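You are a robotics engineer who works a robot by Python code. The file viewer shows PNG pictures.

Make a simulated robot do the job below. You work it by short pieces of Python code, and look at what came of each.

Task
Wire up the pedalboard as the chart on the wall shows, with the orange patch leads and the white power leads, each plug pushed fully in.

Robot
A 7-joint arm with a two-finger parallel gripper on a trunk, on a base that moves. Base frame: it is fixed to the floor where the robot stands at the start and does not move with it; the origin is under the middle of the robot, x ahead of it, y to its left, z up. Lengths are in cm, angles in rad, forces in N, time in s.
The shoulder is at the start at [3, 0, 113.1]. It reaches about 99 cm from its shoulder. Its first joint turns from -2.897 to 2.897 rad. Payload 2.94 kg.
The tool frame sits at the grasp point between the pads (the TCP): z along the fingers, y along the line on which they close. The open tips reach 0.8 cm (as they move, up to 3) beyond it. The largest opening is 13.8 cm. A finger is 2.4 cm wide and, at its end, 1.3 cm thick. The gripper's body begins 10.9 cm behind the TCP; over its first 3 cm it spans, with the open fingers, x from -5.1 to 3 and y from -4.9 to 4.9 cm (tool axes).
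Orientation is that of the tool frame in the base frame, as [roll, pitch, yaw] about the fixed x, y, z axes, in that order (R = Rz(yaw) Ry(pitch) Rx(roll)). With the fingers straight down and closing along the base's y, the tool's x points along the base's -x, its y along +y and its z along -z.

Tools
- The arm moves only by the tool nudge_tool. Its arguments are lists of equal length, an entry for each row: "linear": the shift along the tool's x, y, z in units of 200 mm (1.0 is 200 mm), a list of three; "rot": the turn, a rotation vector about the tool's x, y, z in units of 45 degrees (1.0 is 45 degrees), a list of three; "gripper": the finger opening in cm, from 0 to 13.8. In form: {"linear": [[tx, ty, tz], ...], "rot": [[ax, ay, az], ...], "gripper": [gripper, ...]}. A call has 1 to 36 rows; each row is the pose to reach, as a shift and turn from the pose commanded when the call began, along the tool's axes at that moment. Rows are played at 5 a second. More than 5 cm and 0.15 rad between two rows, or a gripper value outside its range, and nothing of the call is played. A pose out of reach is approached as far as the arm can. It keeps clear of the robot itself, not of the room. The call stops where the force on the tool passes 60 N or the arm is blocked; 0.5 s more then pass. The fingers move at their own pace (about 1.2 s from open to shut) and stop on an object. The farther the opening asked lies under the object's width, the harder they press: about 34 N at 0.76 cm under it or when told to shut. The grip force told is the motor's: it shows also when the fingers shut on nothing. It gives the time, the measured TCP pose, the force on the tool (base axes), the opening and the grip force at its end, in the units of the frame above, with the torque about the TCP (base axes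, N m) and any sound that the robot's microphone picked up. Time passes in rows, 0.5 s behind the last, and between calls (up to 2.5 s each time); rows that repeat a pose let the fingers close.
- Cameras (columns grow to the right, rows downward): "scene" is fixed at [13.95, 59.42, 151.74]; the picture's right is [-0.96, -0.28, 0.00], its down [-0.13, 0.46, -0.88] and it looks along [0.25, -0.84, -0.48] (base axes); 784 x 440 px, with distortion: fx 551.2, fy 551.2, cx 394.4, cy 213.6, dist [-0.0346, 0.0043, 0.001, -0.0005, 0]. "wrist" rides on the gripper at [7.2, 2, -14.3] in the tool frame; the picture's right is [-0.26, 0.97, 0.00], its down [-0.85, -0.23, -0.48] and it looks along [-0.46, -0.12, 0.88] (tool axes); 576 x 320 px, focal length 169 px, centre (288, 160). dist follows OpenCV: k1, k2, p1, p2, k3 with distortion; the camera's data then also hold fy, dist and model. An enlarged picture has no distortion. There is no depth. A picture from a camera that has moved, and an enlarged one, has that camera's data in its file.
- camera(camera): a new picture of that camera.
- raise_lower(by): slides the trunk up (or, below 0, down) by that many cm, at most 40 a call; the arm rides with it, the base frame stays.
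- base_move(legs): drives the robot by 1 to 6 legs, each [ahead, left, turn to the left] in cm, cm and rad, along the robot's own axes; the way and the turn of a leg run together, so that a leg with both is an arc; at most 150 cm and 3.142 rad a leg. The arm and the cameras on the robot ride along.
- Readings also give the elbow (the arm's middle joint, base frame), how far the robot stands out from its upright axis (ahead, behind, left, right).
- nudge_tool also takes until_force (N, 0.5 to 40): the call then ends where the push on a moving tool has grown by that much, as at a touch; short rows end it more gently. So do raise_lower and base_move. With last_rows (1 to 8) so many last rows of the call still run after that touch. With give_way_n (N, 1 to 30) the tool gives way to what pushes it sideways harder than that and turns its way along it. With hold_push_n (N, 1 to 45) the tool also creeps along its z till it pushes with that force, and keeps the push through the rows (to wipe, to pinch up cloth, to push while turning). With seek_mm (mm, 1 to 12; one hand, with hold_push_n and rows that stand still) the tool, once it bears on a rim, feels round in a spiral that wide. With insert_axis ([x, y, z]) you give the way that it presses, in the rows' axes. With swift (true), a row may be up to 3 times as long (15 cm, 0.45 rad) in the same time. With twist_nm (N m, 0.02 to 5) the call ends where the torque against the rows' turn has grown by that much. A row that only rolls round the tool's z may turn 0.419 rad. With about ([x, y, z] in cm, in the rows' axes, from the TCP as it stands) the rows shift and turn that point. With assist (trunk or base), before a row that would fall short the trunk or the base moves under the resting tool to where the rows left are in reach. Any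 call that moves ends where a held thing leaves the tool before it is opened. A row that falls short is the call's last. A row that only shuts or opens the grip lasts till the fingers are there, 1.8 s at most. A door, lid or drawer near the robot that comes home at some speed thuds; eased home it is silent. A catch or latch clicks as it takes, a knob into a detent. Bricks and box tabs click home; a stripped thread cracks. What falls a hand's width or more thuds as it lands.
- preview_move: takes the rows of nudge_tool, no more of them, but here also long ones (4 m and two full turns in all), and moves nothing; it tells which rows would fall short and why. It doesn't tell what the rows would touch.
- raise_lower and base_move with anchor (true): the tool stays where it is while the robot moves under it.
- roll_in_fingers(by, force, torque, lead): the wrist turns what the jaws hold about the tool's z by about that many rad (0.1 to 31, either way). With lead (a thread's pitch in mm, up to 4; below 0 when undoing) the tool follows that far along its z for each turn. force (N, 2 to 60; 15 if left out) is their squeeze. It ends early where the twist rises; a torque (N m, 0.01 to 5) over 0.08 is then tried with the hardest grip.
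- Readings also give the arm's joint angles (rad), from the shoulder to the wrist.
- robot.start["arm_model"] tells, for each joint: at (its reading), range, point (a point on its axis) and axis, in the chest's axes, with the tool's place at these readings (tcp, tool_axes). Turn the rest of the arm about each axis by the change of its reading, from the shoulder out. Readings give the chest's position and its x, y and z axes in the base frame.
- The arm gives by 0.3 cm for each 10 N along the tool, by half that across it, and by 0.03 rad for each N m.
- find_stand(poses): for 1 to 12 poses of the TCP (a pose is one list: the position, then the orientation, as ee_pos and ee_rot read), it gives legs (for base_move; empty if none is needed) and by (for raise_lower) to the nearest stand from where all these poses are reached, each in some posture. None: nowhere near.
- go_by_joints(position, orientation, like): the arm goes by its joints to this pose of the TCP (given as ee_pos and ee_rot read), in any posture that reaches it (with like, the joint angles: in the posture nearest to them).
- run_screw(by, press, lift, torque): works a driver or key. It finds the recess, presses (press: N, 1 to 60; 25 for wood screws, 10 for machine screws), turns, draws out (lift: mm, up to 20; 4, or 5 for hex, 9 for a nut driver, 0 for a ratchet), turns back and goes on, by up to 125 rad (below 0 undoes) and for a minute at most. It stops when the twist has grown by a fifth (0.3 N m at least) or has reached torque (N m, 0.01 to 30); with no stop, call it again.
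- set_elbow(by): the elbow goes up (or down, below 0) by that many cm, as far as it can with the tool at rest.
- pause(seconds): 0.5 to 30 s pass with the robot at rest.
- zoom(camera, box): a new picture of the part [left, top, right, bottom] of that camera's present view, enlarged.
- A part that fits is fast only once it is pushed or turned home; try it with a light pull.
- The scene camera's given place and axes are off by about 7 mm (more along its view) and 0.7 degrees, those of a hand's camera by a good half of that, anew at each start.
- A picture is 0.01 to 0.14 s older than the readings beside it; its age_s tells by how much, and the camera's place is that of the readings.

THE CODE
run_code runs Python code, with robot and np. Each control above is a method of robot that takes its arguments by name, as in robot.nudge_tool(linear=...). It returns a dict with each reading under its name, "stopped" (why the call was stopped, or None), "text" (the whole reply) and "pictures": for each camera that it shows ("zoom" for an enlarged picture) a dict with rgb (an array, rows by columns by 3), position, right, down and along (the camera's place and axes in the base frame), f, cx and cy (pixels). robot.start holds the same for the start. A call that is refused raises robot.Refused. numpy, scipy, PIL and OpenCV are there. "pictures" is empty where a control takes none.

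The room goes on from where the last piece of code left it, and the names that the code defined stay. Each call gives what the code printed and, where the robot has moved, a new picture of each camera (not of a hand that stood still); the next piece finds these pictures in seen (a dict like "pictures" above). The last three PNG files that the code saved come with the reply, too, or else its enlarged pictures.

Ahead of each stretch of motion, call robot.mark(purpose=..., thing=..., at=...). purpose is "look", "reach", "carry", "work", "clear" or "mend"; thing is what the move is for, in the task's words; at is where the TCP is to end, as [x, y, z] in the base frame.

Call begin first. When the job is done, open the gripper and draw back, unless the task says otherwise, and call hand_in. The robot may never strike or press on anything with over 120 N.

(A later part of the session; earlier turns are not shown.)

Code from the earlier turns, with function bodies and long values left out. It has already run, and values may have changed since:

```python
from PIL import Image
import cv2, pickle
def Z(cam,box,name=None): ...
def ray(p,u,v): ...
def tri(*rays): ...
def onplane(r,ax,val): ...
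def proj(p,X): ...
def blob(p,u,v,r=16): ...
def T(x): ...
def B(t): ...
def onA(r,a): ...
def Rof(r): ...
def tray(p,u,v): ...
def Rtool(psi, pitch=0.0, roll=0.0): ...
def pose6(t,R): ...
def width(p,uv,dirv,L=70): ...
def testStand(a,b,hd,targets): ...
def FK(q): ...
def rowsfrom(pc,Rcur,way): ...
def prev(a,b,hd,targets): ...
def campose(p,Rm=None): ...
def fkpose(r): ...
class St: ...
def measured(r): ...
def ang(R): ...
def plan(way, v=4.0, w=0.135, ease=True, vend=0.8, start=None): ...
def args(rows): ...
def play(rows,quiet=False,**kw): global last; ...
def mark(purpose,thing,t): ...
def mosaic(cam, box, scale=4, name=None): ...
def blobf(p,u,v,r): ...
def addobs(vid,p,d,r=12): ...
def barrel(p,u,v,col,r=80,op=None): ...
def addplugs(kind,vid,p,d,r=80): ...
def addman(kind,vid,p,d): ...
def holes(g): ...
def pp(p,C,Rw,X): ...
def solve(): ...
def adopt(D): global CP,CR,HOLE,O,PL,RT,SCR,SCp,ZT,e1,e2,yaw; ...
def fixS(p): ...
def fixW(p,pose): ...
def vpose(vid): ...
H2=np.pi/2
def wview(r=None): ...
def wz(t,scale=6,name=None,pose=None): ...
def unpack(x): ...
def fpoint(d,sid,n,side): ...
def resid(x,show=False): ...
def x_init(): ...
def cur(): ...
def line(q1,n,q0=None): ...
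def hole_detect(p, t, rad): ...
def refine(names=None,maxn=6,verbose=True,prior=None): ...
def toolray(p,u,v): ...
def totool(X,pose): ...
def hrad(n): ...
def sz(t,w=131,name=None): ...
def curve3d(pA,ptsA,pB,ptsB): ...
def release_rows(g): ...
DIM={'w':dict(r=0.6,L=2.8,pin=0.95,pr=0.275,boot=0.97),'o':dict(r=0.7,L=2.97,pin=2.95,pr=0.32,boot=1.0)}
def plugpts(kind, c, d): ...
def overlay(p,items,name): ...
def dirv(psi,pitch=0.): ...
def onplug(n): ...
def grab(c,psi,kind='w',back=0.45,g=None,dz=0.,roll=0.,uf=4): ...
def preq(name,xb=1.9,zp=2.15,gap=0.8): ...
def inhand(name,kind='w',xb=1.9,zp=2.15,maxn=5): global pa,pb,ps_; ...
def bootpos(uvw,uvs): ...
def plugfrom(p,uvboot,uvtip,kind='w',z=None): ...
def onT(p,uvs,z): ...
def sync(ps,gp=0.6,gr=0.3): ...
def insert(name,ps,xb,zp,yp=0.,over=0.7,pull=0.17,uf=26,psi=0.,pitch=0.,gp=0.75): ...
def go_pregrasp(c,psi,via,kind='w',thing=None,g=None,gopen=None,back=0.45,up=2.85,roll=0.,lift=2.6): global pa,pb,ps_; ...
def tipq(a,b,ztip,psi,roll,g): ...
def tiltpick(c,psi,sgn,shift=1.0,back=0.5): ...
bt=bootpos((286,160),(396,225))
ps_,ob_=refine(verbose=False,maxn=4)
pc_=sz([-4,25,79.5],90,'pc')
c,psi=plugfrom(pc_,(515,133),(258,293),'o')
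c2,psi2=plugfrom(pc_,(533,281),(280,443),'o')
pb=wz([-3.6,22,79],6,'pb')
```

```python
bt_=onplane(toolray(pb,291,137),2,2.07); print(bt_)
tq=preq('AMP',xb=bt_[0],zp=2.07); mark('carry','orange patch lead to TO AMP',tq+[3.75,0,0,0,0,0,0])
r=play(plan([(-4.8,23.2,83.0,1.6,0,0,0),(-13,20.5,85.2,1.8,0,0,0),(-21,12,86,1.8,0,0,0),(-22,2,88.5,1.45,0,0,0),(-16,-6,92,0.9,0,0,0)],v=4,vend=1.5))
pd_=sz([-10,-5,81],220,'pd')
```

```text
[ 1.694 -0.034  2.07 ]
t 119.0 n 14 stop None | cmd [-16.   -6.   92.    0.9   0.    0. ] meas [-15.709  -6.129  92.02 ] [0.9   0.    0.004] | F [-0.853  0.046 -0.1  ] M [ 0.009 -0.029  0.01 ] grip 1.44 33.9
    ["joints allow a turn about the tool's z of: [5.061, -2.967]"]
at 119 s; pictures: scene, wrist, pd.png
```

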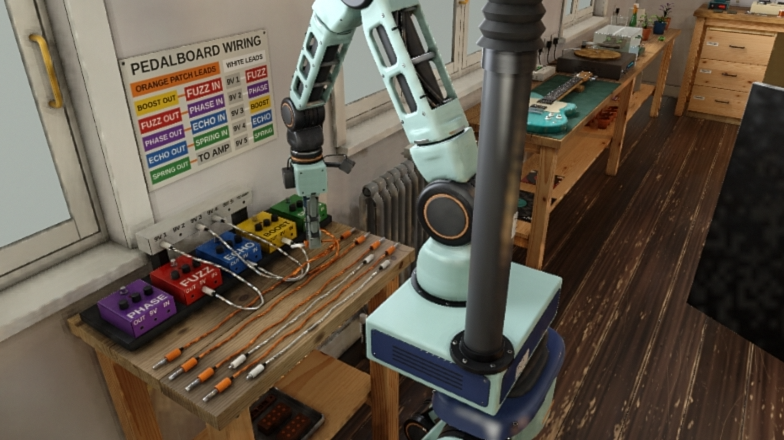

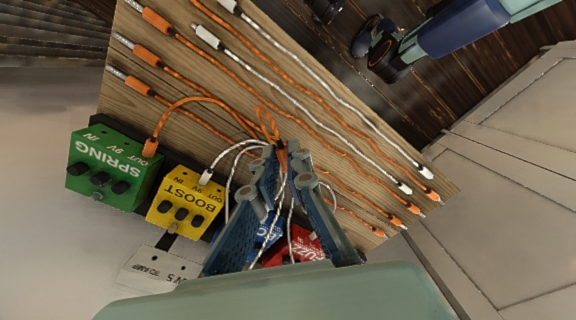

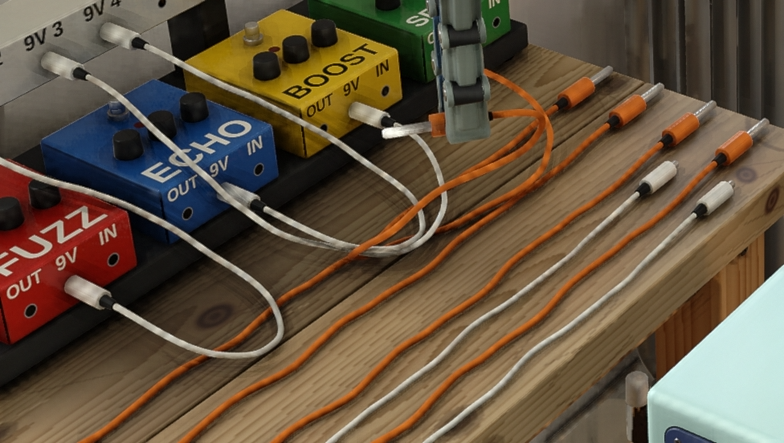

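```python
pa=sz([-11,-3,80],80,'pa'); pb=wz([-12,-6,80],4,'pb'); pc_=sz([-13,-14,82],110,'pc')
```

```text
at 119 s; pictures: pa.png, pb.png, pc.png
```

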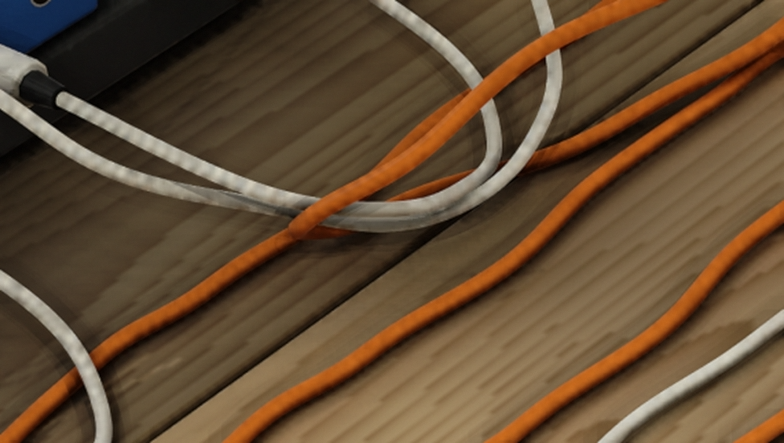

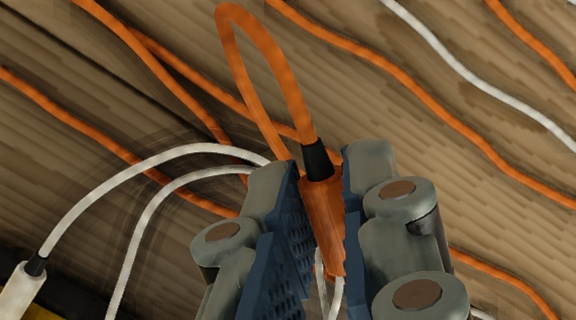

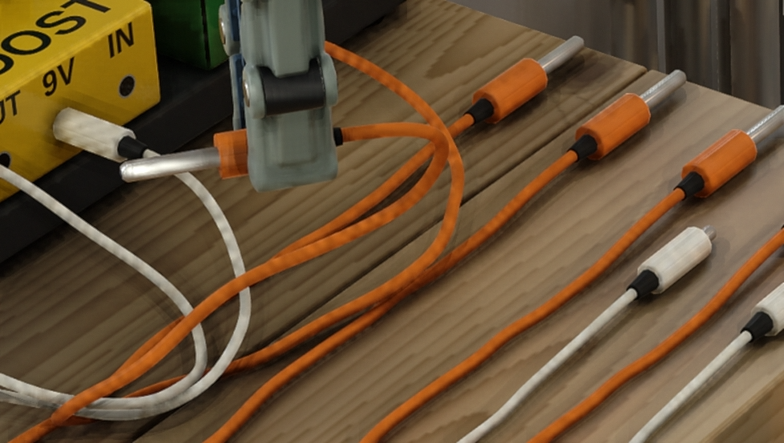

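```python
rows=plan([(-23,-9,95.5,0.7,0,0,0),(-29,-13,102,0.5,0,0,0)],v=4,vend=1.5)
print(robot.preview_move(**args(rows))['text'])
r=play(rows)
pd_=sz([-12,-8,84],220,'pd')
```

```text
every row is in reach
t 120.8 n 7 stop None | cmd [-29.  -13.  102.    0.5   0.    0. ] meas [-28.968 -13.202 101.92 ] [ 0.502 -0.004  0.004] | F [ 0.03  -0.095  0.3  ] M [0.019 0.006 0.02 ] grip 1.44 33.4
    ["joints allow a turn about the tool's z of: [4.014, -2.094]"]
at 121 s; pictures: scene, wrist, pd.png
```

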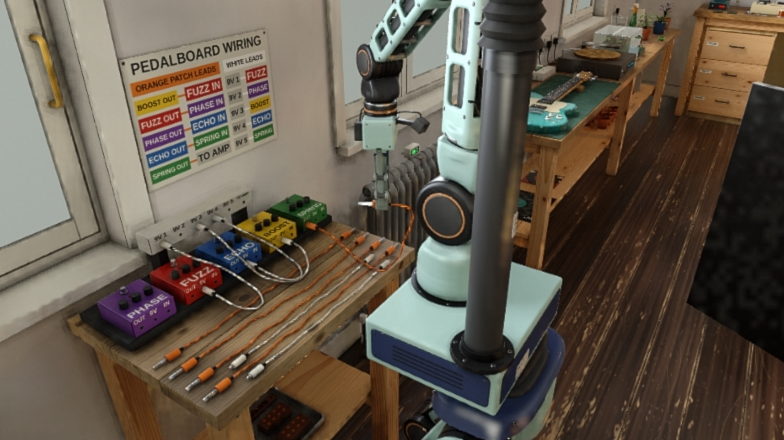

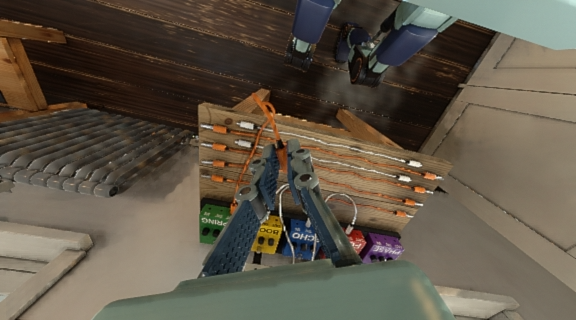

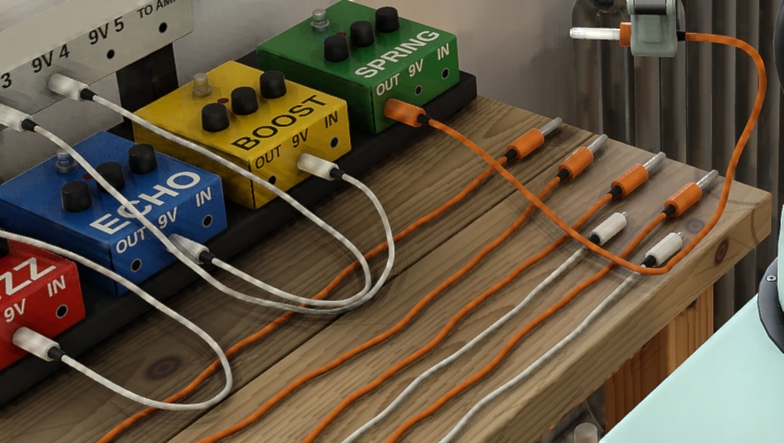

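```python
r=play(plan([(-13,-11.5,98.5,0.2,0,0,0),(0,-11.9,93.2,0.02,0,0,0),(4.8,-12,tq[2]+0.1,0,0,0,0),tq],v=4))
inhand('AMP','o',xb=bt_[0],zp=2.07)
```

```text
t 123.7 n 12 stop None | cmd [  6.487 -11.996  91.628   0.      0.      0.   ] meas [  6.624 -12.209  91.5  ] [-0.002 -0.005  0.004] | F [ 0.392  0.752 -0.4  ] M [0.026 0.019 0.   ] grip 1.44 33.9
    ["joints allow a turn about the tool's z of: [3.665, -3.142]"]
refined [  6.495 -12.151  91.521] [-0.001 -0.005  0.004] shift [-0.129  0.058  0.021] n 2 res 0.2 sd [0.03  0.017 0.036]
pred scene [395.111 222.06 ] wrist [286.915 160.51 ]
at 124 s; pictures: scene, wrist, pa.png, pb.png
```

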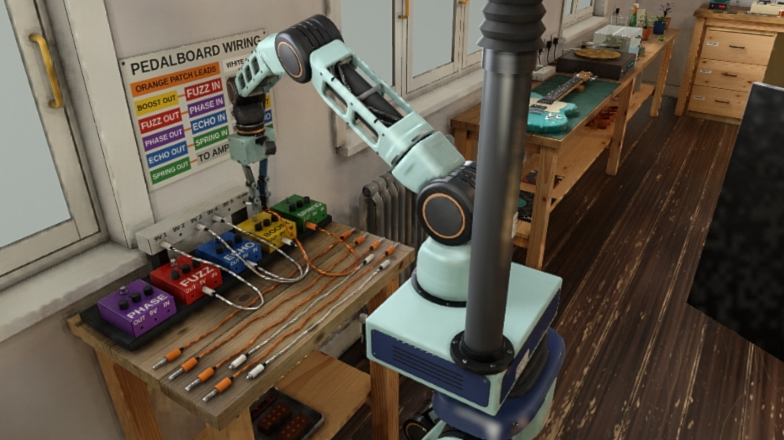

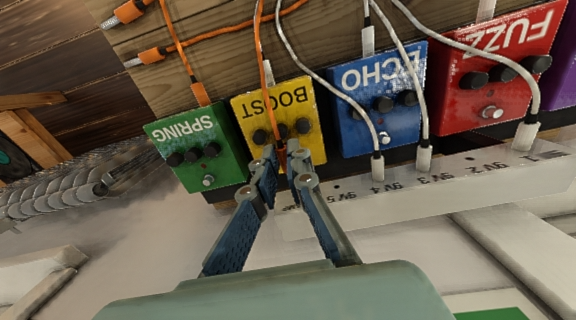

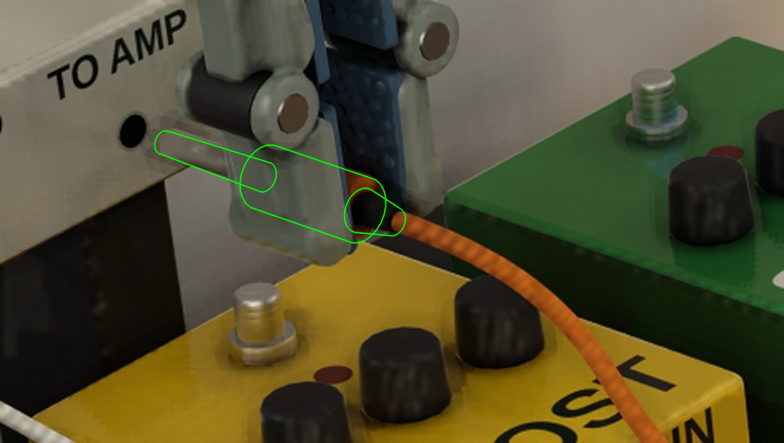

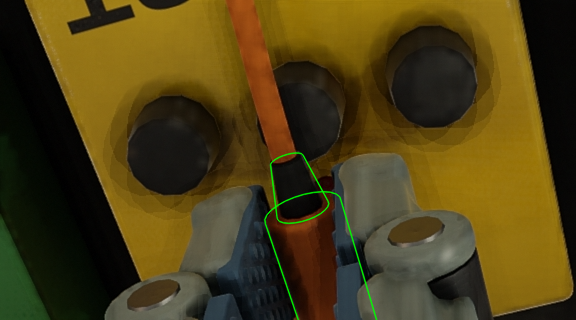

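```python
def crop(p,box,k=4,name='crop',gain=2.0,pts=()):
    x0,y0,x1,y1=box; s=p['rgb'][y0:y1,x0:x1].astype(float); s=np.clip((s-s.mean())*gain+128,0,255).astype(np.uint8)
    s=cv2.resize(s,None,fx=k,fy=k,interpolation=cv2.INTER_CUBIC)
    for u,v in pts: cv2.circle(s,(int((u-x0)*k),int((v-y0)*k)),3,(0,255,0),-1)
    Image.fromarray(s).save(name+'.png')
bt=bootpos((286,160),(397,224))
pts=[proj(pa,ps_[0]+ps_[1]@np.array([bt[0]-s,0,bt[2]])) for s in (6.75,6,5)]
crop(pa,(105,100,255,200),pts=pts)
```

```text
boot in tool [ 1.694 -0.029  2.127] miss 0.011
at 124 s; pictures: crop.png
```

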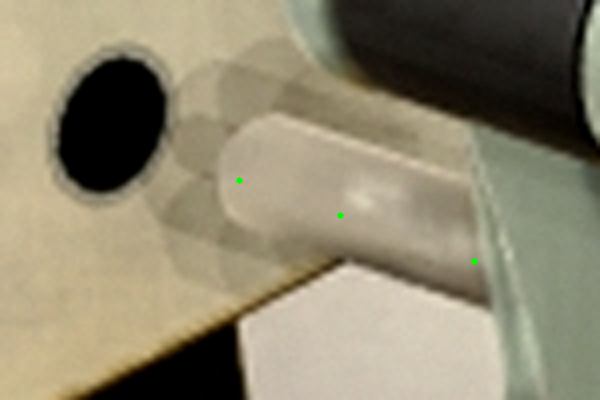

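```python
r=insert('AMP',ps_,bt[0],2.07,gp=0.8)
ps_,ob_=refine(verbose=False,maxn=4)
pa=sz([-17,-20,79.5],110,'pa'); pc_=sz([-20,22,79],110,'pc')
```

```text
t 127.3 n 17 stop None | cmd [ 10.067 -11.996  91.628   0.      0.      0.   ] meas [ 10.443 -12.088  91.5  ] [ 0.001  0.006 -0.006] | F [ 4.907 -1.602 -3.2  ] M [-0.053  0.036 -0.03 ] grip 1.44 34.1
    ['mean force: [3.68, -2.47, -2.87]', "joints allow a turn about the tool's z of: [3.665, -2.967]", 'heard: snap']
expected TCP a 10.237298366463506
refined [ 10.333 -11.995  91.526] [ 0.     0.006 -0.004] shift [-0.11   0.093  0.026] n 2 res 0.5 sd [0.025 0.014 0.036]
at 127 s; pictures: scene, wrist, pa.png, pc.png
```

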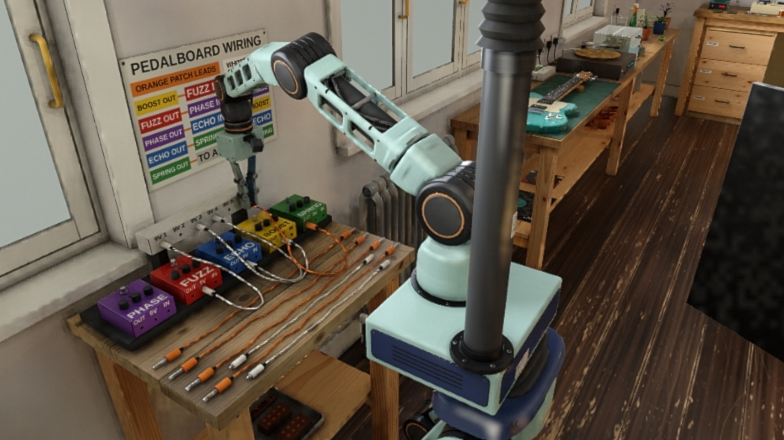

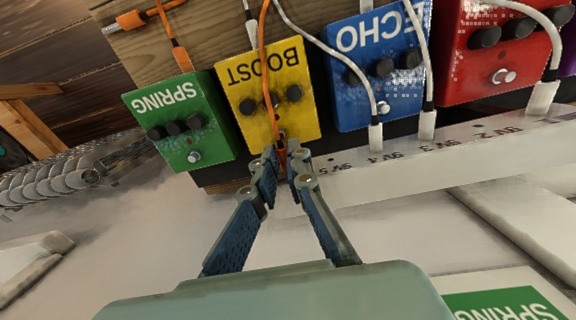

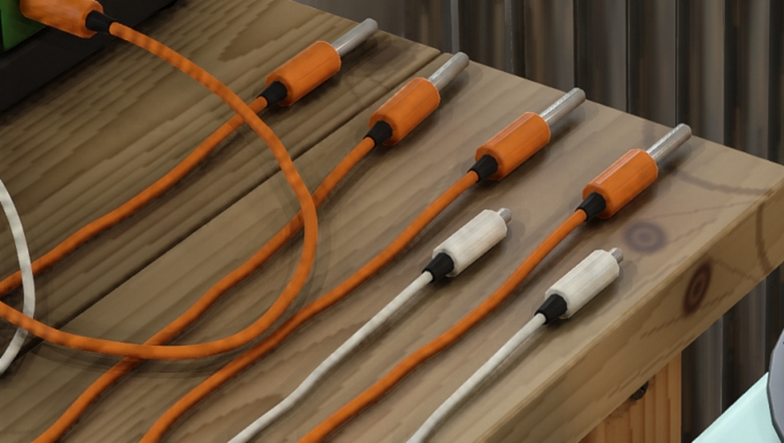

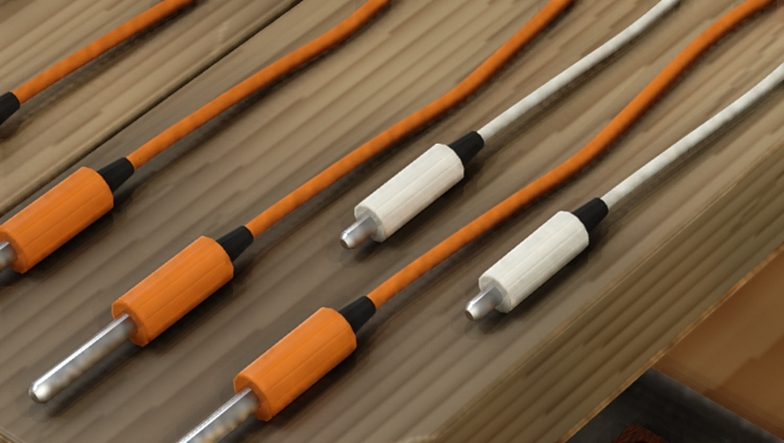

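```python
c,psi=plugfrom(pa,(428,276),(508,213)); cL,psiL=plugfrom(pc_,(481,137),(345,242))
go_pregrasp(c,psi,[(1,-15,96,-0.45),(-11,-19,93,-1.1),(-18.3,-20.5,87.5,-1.5)],gopen=1.95)
```

```text
plug [-19.468 -21.018  78.901] psi -1.57 len 4.71
plug [-19.47   20.984  78.901] psi 1.559 len 4.74
t 131.7 n 16 stop None | cmd [-19.468 -20.568  83.911  -1.57    0.      0.   ] meas [-19.474 -20.689  83.8  ] [-1.569  0.005 -0.003] | F [ 0.371 -0.512  0.3  ] M [-0.029 -0.009  0.   ] grip 1.63 0.1
    ["joints allow a turn about the tool's z of: [2.967, -5.061]"]
refined [-19.558 -20.545  83.899] [-1.57   0.004 -0.002] shift [-0.084  0.144  0.099] n 3 res 0.4 sd [0.023 0.027 0.039]
at 132 s; pictures: scene, wrist, pb.png
```

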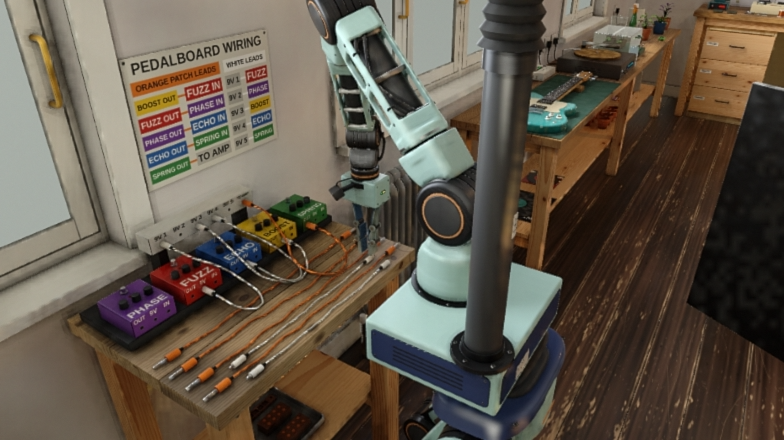

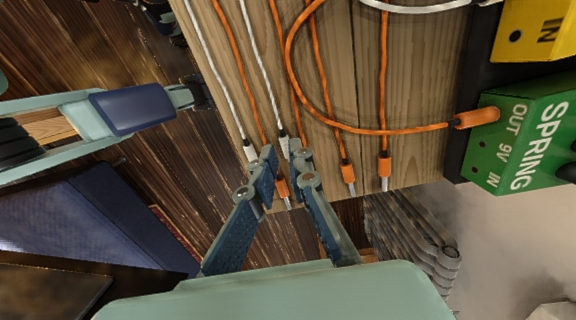

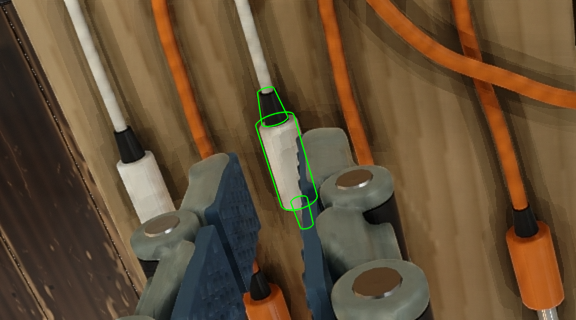

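```python
sync(ps_)
if grab([-19.45,-21.02,0],-H2,g=1.63,dz=-0.07):
    tq=preq('SPRING 9V',zp=2.12); mark('carry','white power lead to SPRING 9V',tq+[1.7,0,0,0,0,0,0])
    r=play(plan([(-19.45,-21.5,83.3,-H2,0,0,0),(-19.45,-28,85.5,-H2,0,0,0),(-19,-33.8,88.5,-1.48,0,0,0),(-13.5,-33,88.5,-0.96,0,0,0),(-8,-28,86.8,-0.43,0,0,0),(-5.2,-24.8,84.9,-0.05,0,0,0),tq],v=3.5))
    inhand('SPRING 9V',zp=2.12)
```

```text
t 133.4 n 6 stop None | cmd [-19.45  -20.57   80.991  -1.571   0.      0.   ] meas [-19.326 -20.495  81.   ] [-1.568 -0.002  0.004] | F [0.101 0.346 0.2  ] M [-0.005  0.051  0.02 ] grip 1.63 0.1
    ["joints allow a turn about the tool's z of: [2.967, -5.061]"]
grip 1.18 33.2 F [ 0.245 -0.447  0.3  ]
t 138.0 n 17 stop None | cmd [ -3.59  -24.385  84.582  -0.      0.      0.   ] meas [ -3.632 -24.366  84.6  ] [ 0.003 -0.001  0.002] | F [-0.371  0.512  0.2  ] M [-0.019 -0.006  0.   ] grip 1.18 33.8
    ["joints allow a turn about the tool's z of: [4.189, -3.142]"]
refined [ -3.594 -24.404  84.597] [ 0.002 -0.001  0.002] shift [ 0.038 -0.039 -0.003] n 3 res 0.4 sd [0.031 0.018 0.041]
pred scene [392.642 221.849] wrist [289.601 160.565]
at 138 s; pictures: scene, wrist, pa.png, pb.png
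```

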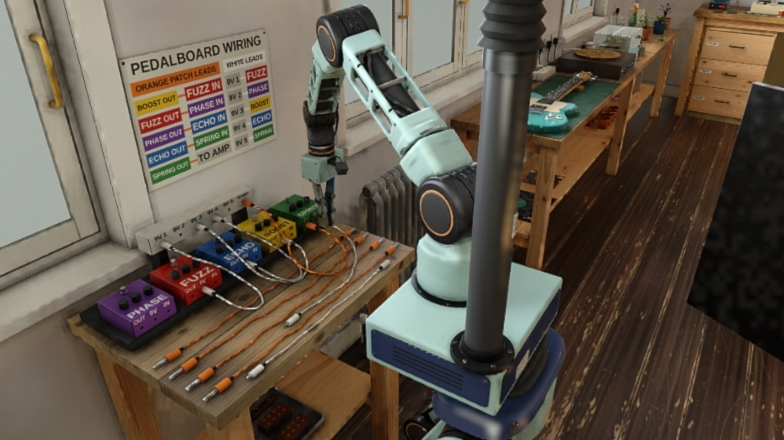

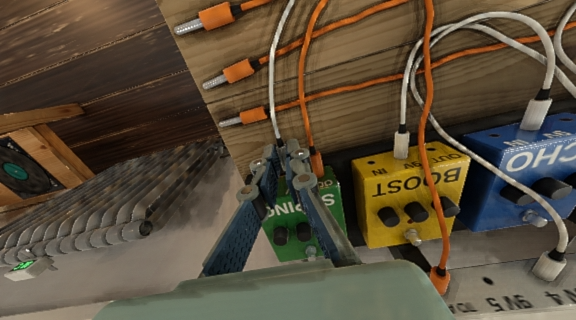

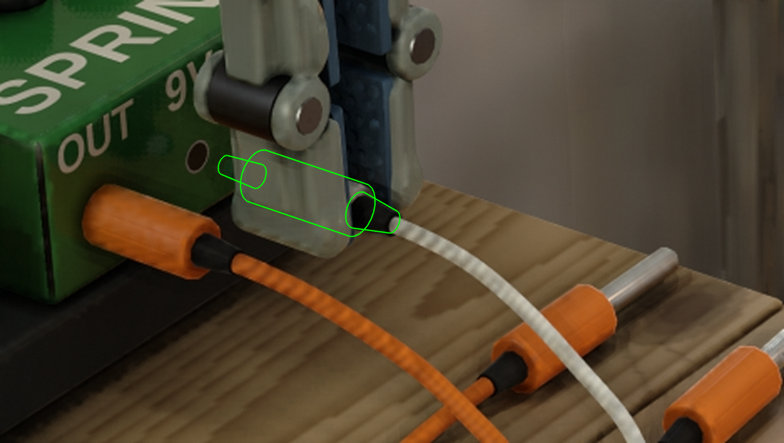

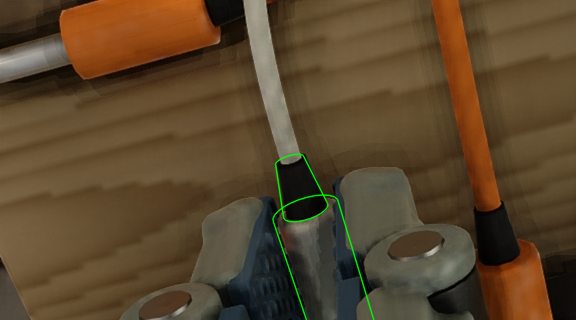

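```python
bt=bootpos((290,161),(394,224))
r=insert('SPRING 9V',ps_,bt[0],bt[2],gp=0.6)
ps_,ob_=refine(verbose=False,maxn=4)
pa=sz([-19.4,4,79],80,'pa')
```

```text
boot in tool [ 1.89  -0.018  2.181] miss 0.023
t 140.7 n 13 stop None | cmd [ -2.02  -24.385  84.643   0.      0.      0.   ] meas [ -1.885 -24.487  84.59 ] [ 0.    -0.    -0.001] | F [ 3.14  -1.319 -1.8  ] M [-0.032 -0.031 -0.03 ] grip 1.18 33.8
    ['mean force: [1.29, -1.64, -1.24]', "joints allow a turn about the tool's z of: [4.189, -3.142]", 'heard: snap']
expected TCP a -1.85040820993276
refined [ -1.859 -24.39   84.666] [-0.  0.  0.] shift [0.026 0.097 0.076] n 3 res 0.2 sd [0.029 0.018 0.042]
at 141 s; pictures: scene, wrist, pa.png
```

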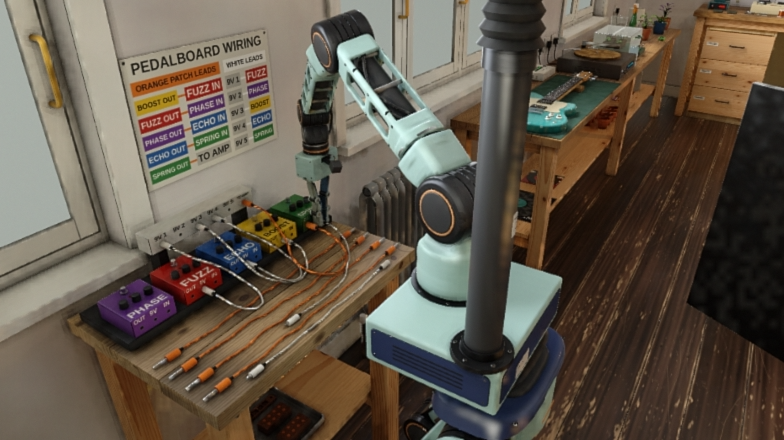

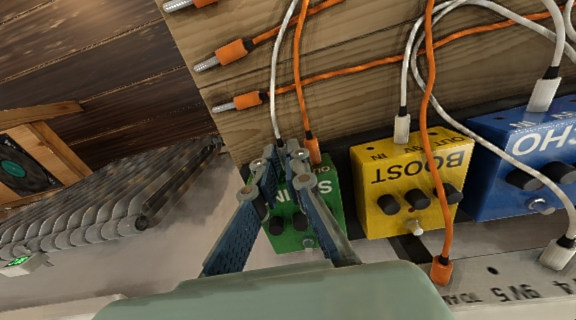

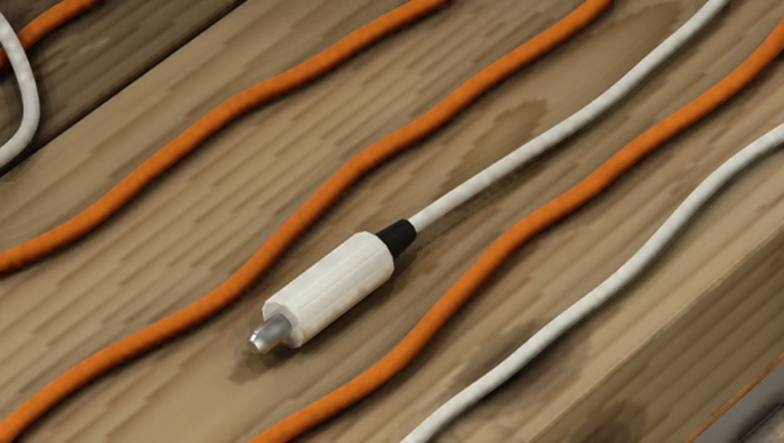

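```python
c,psi=plugfrom(pa,(411,226),(255,342))
c4=onT(pa,[(400,140),(350,171),(300,216),(250,272),(200,310)],ZT+0.25); c5=onT(pa,[(560,208),(500,248),(450,305),(400,358),(350,394)],ZT+0.25)
print(c4,c5)
def gapinfo(c,psi,cables,back=0.45):
    d=np.array([np.cos(psi),np.sin(psi)]);n=np.array([-d[1],d[0]]);g=c[:2]-back*d
    for cb in cables:
        s=(cb[:,:2]-g)@d;t=(cb[:,:2]-g)@n; o=np.argsort(s); print('   lateral at -1.2,0,1.2:',np.interp([-1.2,0,1.2],s[o],t[o]))
for p_ in (psi,psi+0.1,psi+0.2): print(p_); gapinfo(c,p_,[c4,c5])
```

```text
plug [-19.688   6.237  78.901] psi 1.537 len 4.68
[[-17.217   1.408  78.551]
 [-17.038   2.837  78.551]
 [-17.194   4.604  78.551]
 [-17.603   6.603  78.551]
 [-17.588   8.113  78.551]] [[-21.749   1.319  78.551]
 [-21.558   3.074  78.551]
 [-21.923   5.103  78.551]
 [-22.192   6.979  78.551]
 [-22.091   8.405  78.551]]
1.5371136521120001
   lateral at -1.2,0,1.2: [-2.559 -2.284 -2.064]
   lateral at -1.2,0,1.2: [2.101 2.331 2.524]
1.6371136521120002
   lateral at -1.2,0,1.2: [-2.36  -2.196 -2.144]
   lateral at -1.2,0,1.2: [2.231 2.346 2.438]
1.737113652112
   lateral at -1.2,0,1.2: [-2.175 -2.133 -2.247]
   lateral at -1.2,0,1.2: [2.382 2.385 2.356]
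at 141 s; pictures: none, as the robot has not moved
```

```python
psi0=psi; c0=c.copy(); psi=1.6; c=c0+np.array([-0.06,0,0])
go_pregrasp(c,psi,[(-7,-20,91,0.3),(-15,-7,92,1.0),(-19.3,3.5,87.5,1.5)],g=1.58,gopen=1.72)
overlay(pb,[('w',B(c0),dirv(psi0))],'pb')
```

```text
t 144.6 n 16 stop None | cmd [-19.735   5.787  83.911   1.6     0.      0.   ] meas [-19.659   5.9    84.01 ] [ 1.599 -0.004 -0.005] | F [0.799 0.461 0.   ] M [ 0.009 -0.029  0.03 ] grip 1.55 0.0
    ["joints allow a turn about the tool's z of: [5.585, -2.618]"]
refined [-19.67    5.796  84.07 ] [ 1.599 -0.004 -0.005] shift [-0.01  -0.104  0.06 ] n 3 res 0.2 sd [0.03  0.031 0.039]
at 145 s; pictures: scene, wrist, pb.png
```

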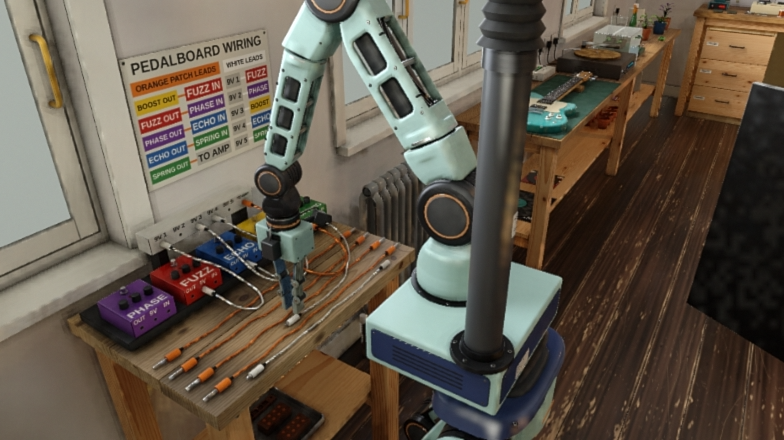

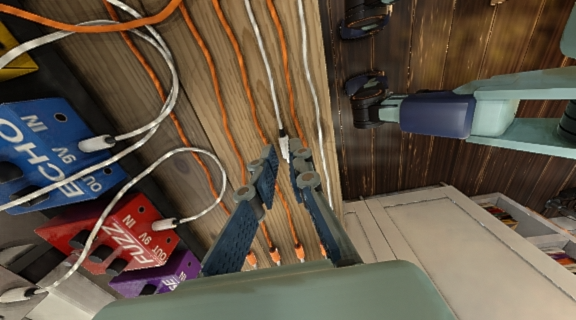

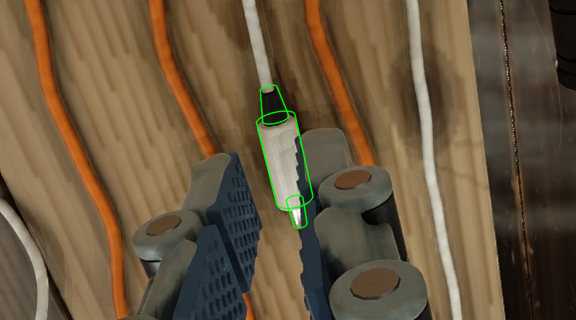

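```python
sync(ps_)
if grab(c+np.array([0,0.05,0]),psi,g=1.58,dz=-0.07):
    tq=preq('9V5',zp=2.12); mark('carry','white power lead to 9V 5',tq+[1.7,0,0,0,0,0,0])
    r=play(plan([(-19.7,5.4,83.6,1.55,0,0,0),(-18,0,90,1.15,0,0,0),(-10,-5,95,0.55,0,0,0),(1,-7,94,0.08,0,0,0),(6.8,-7.2,tq[2]+0.15,0,0,0,0),tq],v=3.8))
    inhand('9V5',zp=2.12)
```

```text
t 146.3 n 6 stop None | cmd [-19.735   5.837  80.991   1.6     0.      0.   ] meas [-19.714   5.841  80.98 ] [ 1.596 -0.001 -0.006] | F [0.823 0.049 1.6  ] M [ 0.028 -0.023  0.   ] grip 1.55 0.0
    ["joints allow a turn about the tool's z of: [5.585, -2.618]"]
grip 1.2 34.0 F [-0.035 -0.221  0.   ]
t 151.0 n 16 stop None | cmd [ 8.713 -7.199 91.678  0.     0.     0.   ] meas [ 8.835 -7.206 91.53 ] [0.001 0.003 0.   ] | F [ 0.106  0.662 -0.1  ] M [ 0.007  0.013 -0.01 ] grip 1.2 33.0
    ["joints allow a turn about the tool's z of: [3.665, -3.142]"]
refined [ 8.778 -7.158 91.524] [0.001 0.003 0.   ] shift [-0.057  0.048 -0.006] n 1 res 0.1 sd [0.051 0.05  0.067]
pred scene [396.326 222.415] wrist [289.601 160.565]
at 151 s; pictures: scene, wrist, pa.png, pb.png
```

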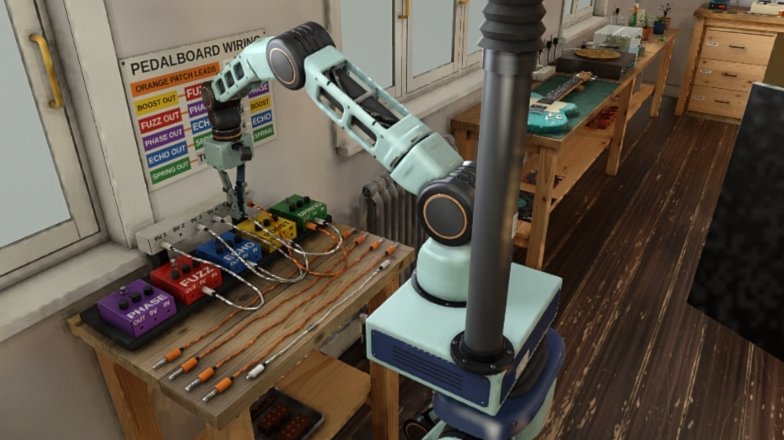

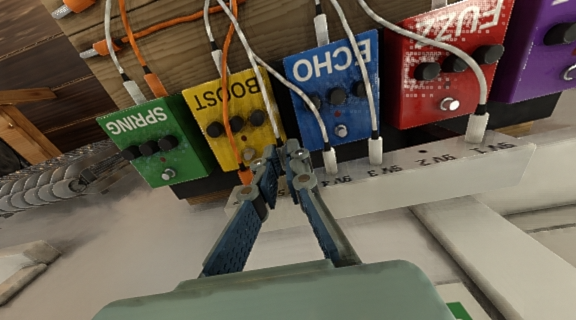

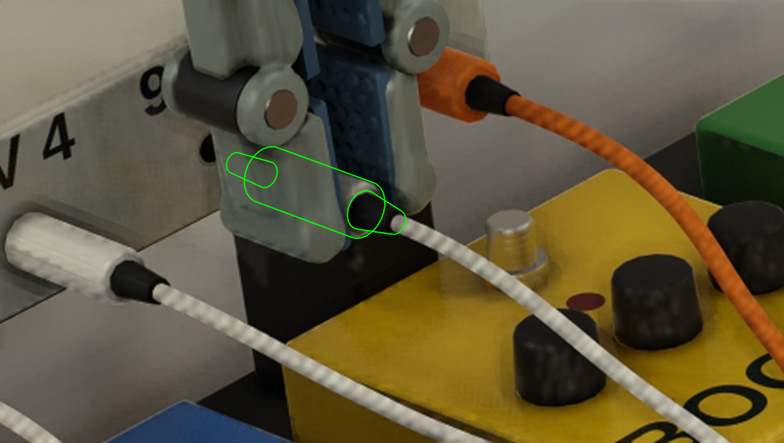

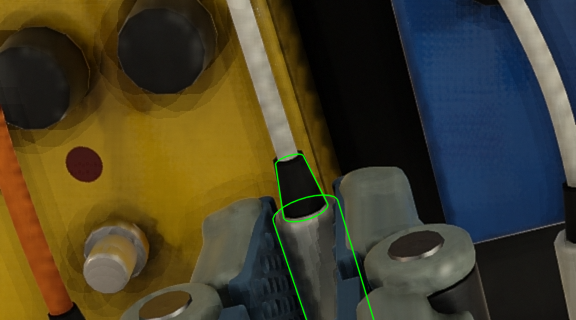

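```python
bt=bootpos((288,157),(398,223))
r=insert('9V5',ps_,bt[0],bt[2],gp=0.7)
ps_,ob_=refine(verbose=False,maxn=4)
pc_=sz([-22,22,79],90,'pc'); pd_=sz([-10,-5,81],200,'pd')
```

```text
boot in tool [1.964 0.    2.114] miss 0.01
t 153.7 n 13 stop None | cmd [10.357 -7.199 91.673  0.     0.     0.   ] meas [10.643 -7.224 91.54 ] [0.003 0.004 0.   ] | F [ 3.473 -0.376 -2.4  ] M [-0.013 -0.025  0.   ] grip 1.13 33.8
    ['mean force: [2.62, -1.59, -2.39]', "joints allow a turn about the tool's z of: [3.491, -3.142]", 'heard: snap']
expected TCP a 10.527081278558738
refined [10.593 -7.163 91.552] [0.003 0.004 0.001] shift [-0.05   0.061  0.012] n 1 res 0.1 sd [0.046 0.052 0.069]
at 154 s; pictures: scene, wrist, pc.png, pd.png
```

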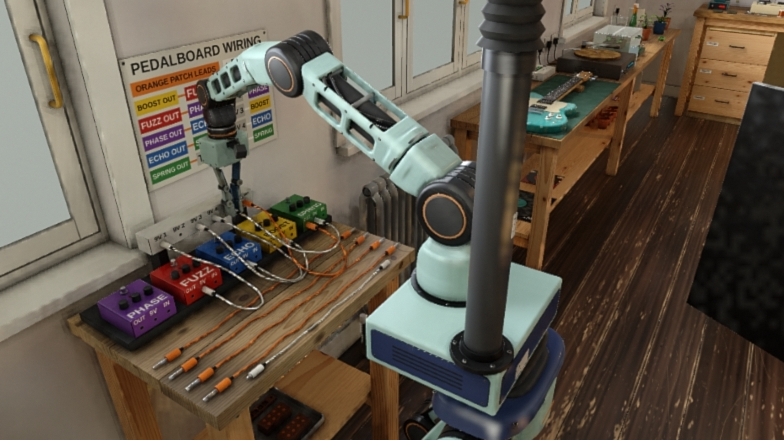

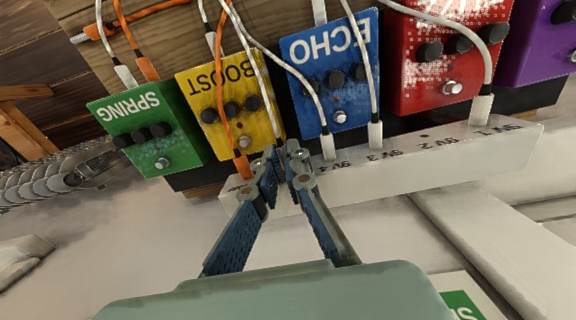

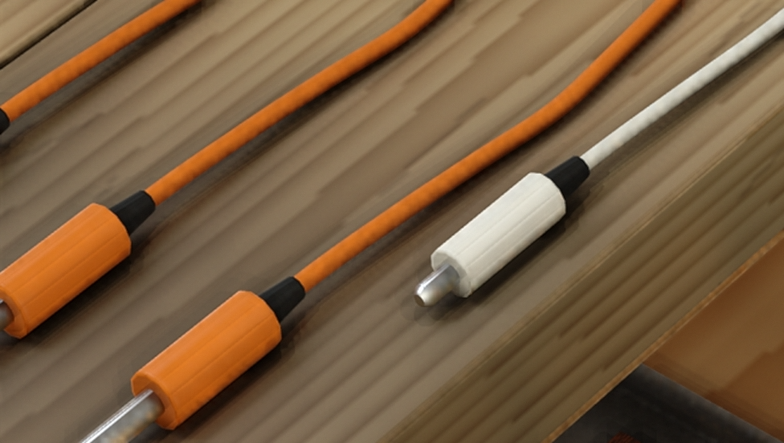

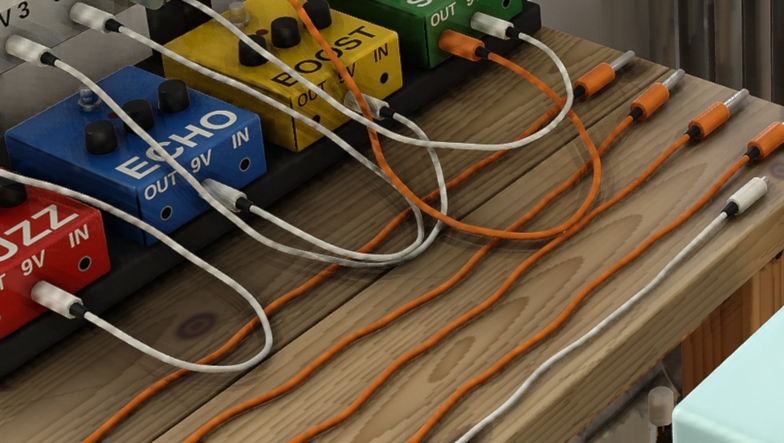

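```python
mw=fixW(mosaic('wrist',[144,0,432,160],4,'mw'),ps_)
ms=sz([-4,1,83],131,'ms')
```

```text
at 154 s; pictures: mw.png, ms.png
```

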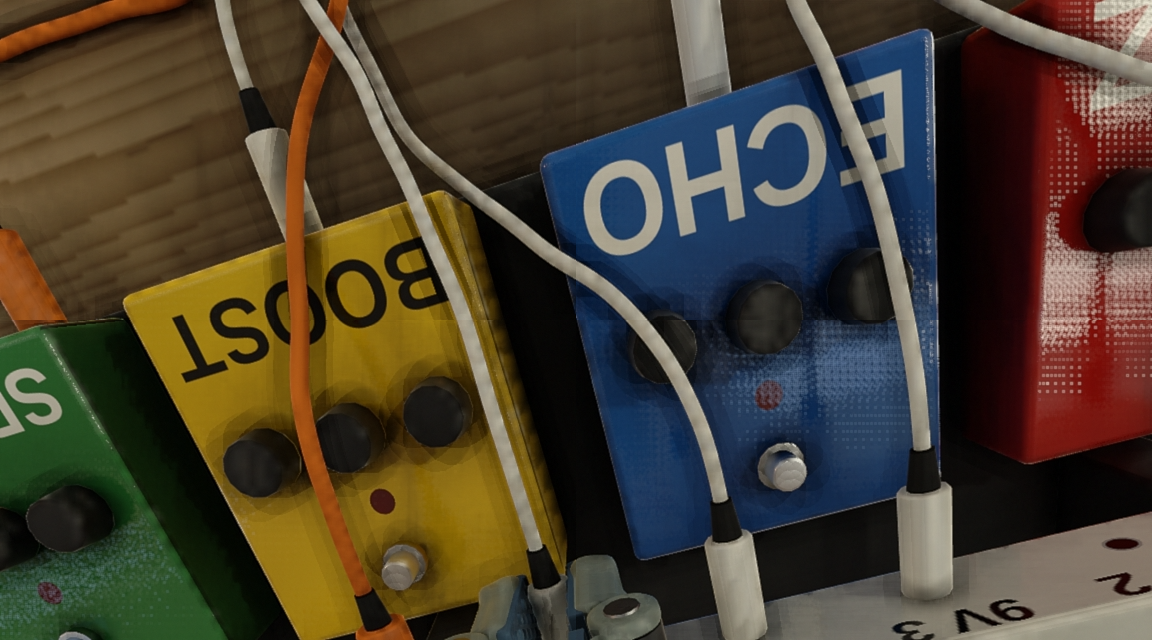

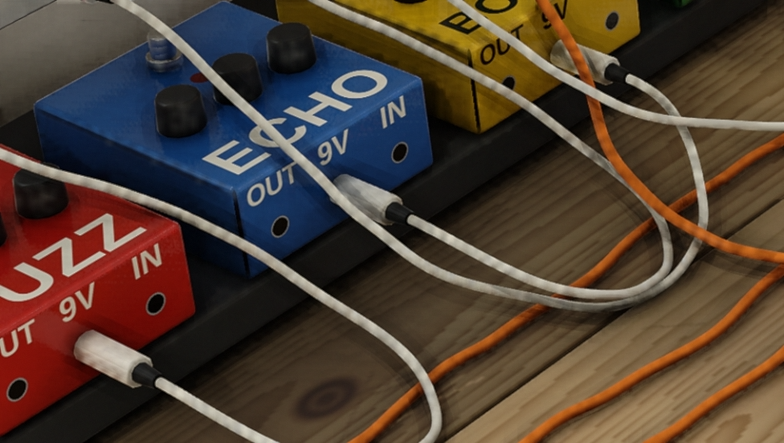

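```python
print('9V3 lead');print(curve3d(mw,[(921,445),(914,370),(895,270),(868,170),(835,80),(798,3)],ms,[(112,0),(170,37),(225,88),(280,141),(335,195),(390,240),(450,279),(520,297)]))
print('9V4 lead');print(curve3d(mw,[(660,345),(580,272),(490,207),(420,150),(380,90),(350,25)],ms,[(315,0),(400,36),(470,75),(540,113),(600,160),(650,208),(669,250)]))
print('9V5 lead');print(curve3d(mw,[(430,235),(395,155),(355,70),(310,3)],ms,[(450,0),(500,34),(560,74),(620,105),(690,123),(780,128)]))
print('AMP lead');print(curve3d(mw,[(296,240),(298,150),(318,70),(338,3)],ms,[(545,0),(572,45),(592,95),(606,150),(640,192),(700,233),(780,258)]))
print('9V1 lead');print(curve3d(mw,[(1145,75),(1070,48),(1000,22),(950,2)],ms,[(0,155),(70,178),(150,203),(240,243),(310,290),(390,340),(430,395)]))
```

```text
9V3 lead
[[ 8.53   2.45  89.369  0.014]
 [ 6.822  2.436 89.129  0.012]
 [ 4.725  2.408 88.352  0.013]
 [ 2.643  2.359 87.173  0.002]
 [ 0.691  2.206 85.899  0.012]
 [-1.173  1.966 84.397  0.011]]
9V4 lead
[[ 4.882 -3.028 88.104  0.015]
 [ 2.9   -4.481 87.084  0.006]
 [ 0.862 -6.353 84.927  0.004]
 [-1.081 -7.961 83.023  0.003]
 [-2.881 -8.738 81.776  0.005]
 [-4.804 -9.23  80.36   0.005]]
9V5 lead
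[[ 1.196 -7.785 86.685  0.004]
 [-0.684 -8.179 85.7    0.001]
 [-2.735 -8.684 84.547  0.002]
 [-4.536 -9.457 83.396  0.   ]]
AMP lead
[[ -0.421 -13.282  79.913   0.003]
 [ -2.137 -11.454  82.194   0.002]
 [ -3.701 -10.193  81.899   0.   ]
 [ -4.99   -9.162  81.423   0.   ]]
9V1 lead
[[ 2.468  8.707 86.43   0.012]
 [ 1.461  7.585 85.515  0.011]
 [ 0.455  6.53  84.533  0.009]
 [-0.341  5.786 83.692  0.005]]
at 154 s; pictures: none, as the robot has not moved
```

```python
pc_=sz([-9,27,79],80)
overlay(pc_,[onplug('O2L'),onplug('O3L')],'pc')
c=PL['O2L'].copy();psi=H2
go_pregrasp(c,psi,[(2,2,96,0.45),(-6,17,93,1.1),(-7.6,25,87.5,1.5)],kind='o',g=2.1,gopen=1.75,back=0.7)
```

```text
t 157.7 n 16 stop None | cmd [-7.692 26.367 83.911  1.571  0.     0.   ] meas [-7.683 26.386 83.86 ] [ 1.565 -0.001  0.003] | F [ 0.406 -0.292 -0.1  ] M [ 0.025 -0.013  0.01 ] grip 2.11 0.1
    ["joints allow a turn about the tool's z of: [4.887, -2.618]"]
refined [-7.696 26.483 83.941] [ 1.566 -0.001  0.002] shift [-0.012  0.097  0.081] n 3 res 0.3 sd [0.027 0.018 0.041]
at 158 s; pictures: scene, wrist, pc.png, pb.png
```

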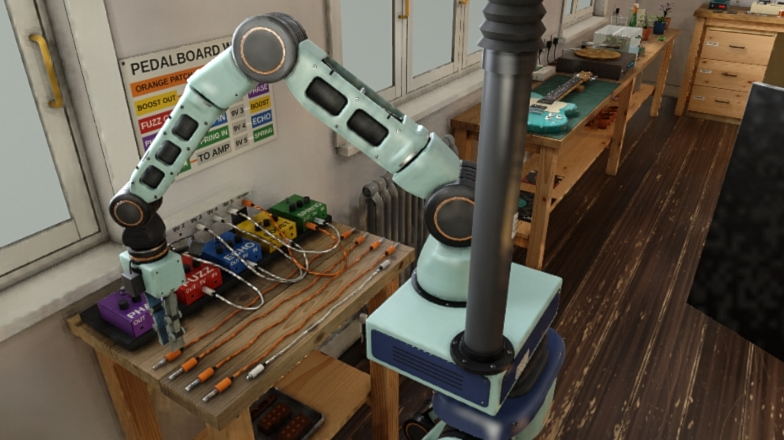

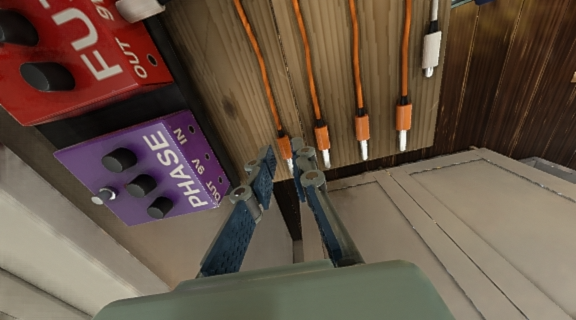

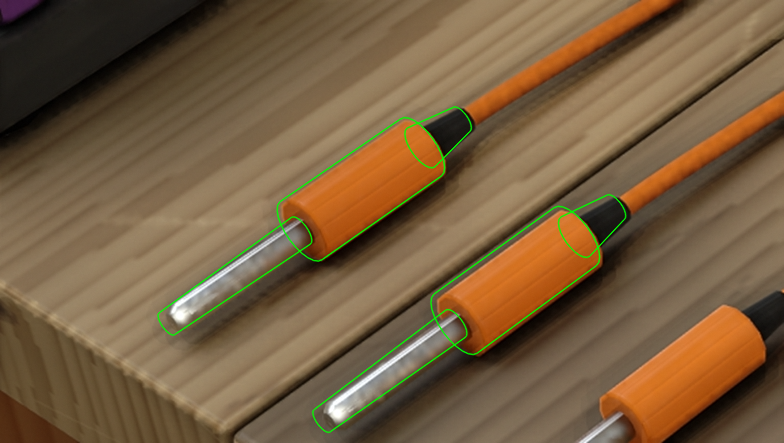

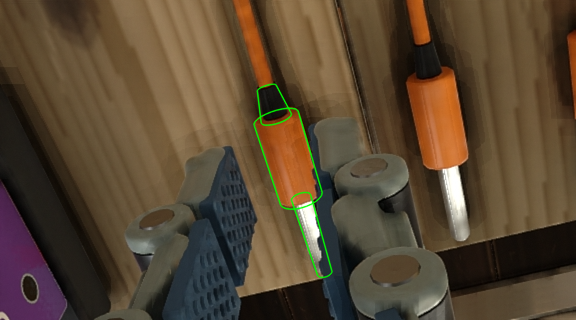

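```python
sync(ps_)
if grab([-7.7,27.0,0],H2,'o',back=0.7,dz=-0.03):
    tq=preq('ECHO OUT',xb=1.65,zp=2.05); mark('carry','orange patch lead to ECHO OUT',tq+[3.75,0,0,0,0,0,0])
    rows=plan([(-8.2,26.1,83.6,1.6,0,0,0),(-16.5,20,86.3,1.75,0,0,0),(-23,10.5,90.5,1.5,0,0,0),(-23,4,95,0.9,0,0,0),(-15,3,91,0.3,0,0,0),(-8.3,3.1,85.3,0.02,0,0,0),tq],v=4)
    print(robot.preview_move(**args(rows))['text'])
    r=play(rows)
    inhand('ECHO OUT','o',xb=1.65,zp=2.05)
    pd_=sz([-10,-5,81],200,'pd')
```

```text
t 159.3 n 6 stop None | cmd [-7.7   26.3   81.031  1.571  0.     0.   ] meas [-7.738 26.128 81.04 ] [ 1.574 -0.004  0.004] | F [-0.065 -0.125 -0.2  ] M [-0.013  0.007  0.   ] grip 2.11 0.0
    ["joints allow a turn about the tool's z of: [4.887, -2.618]"]
grip 1.41 34.4 F [0.256 0.185 1.1  ]
every row is in reach
t 164.7 n 21 stop None | cmd [-5.86   3.097 84.512 -0.     0.     0.   ] meas [-5.938  3.003 84.33 ] [ 0.003 -0.     0.002] | F [-0.668 -0.21  -1.4  ] M [-0.019 -0.006 -0.02 ] grip 1.41 34.2
    ["joints allow a turn about the tool's z of: [3.84, -3.84]"]
refined [-5.925  2.965 84.459] [-0.003  0.     0.002] shift [ 0.014 -0.037  0.129] n 5 res 0.6 sd [0.01  0.016 0.014]
pred scene [395.763 220.136] wrist [287.587 157.241]
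at 168 s; pictures: scene, wrist, pa.png, pb.png, pd.png
```

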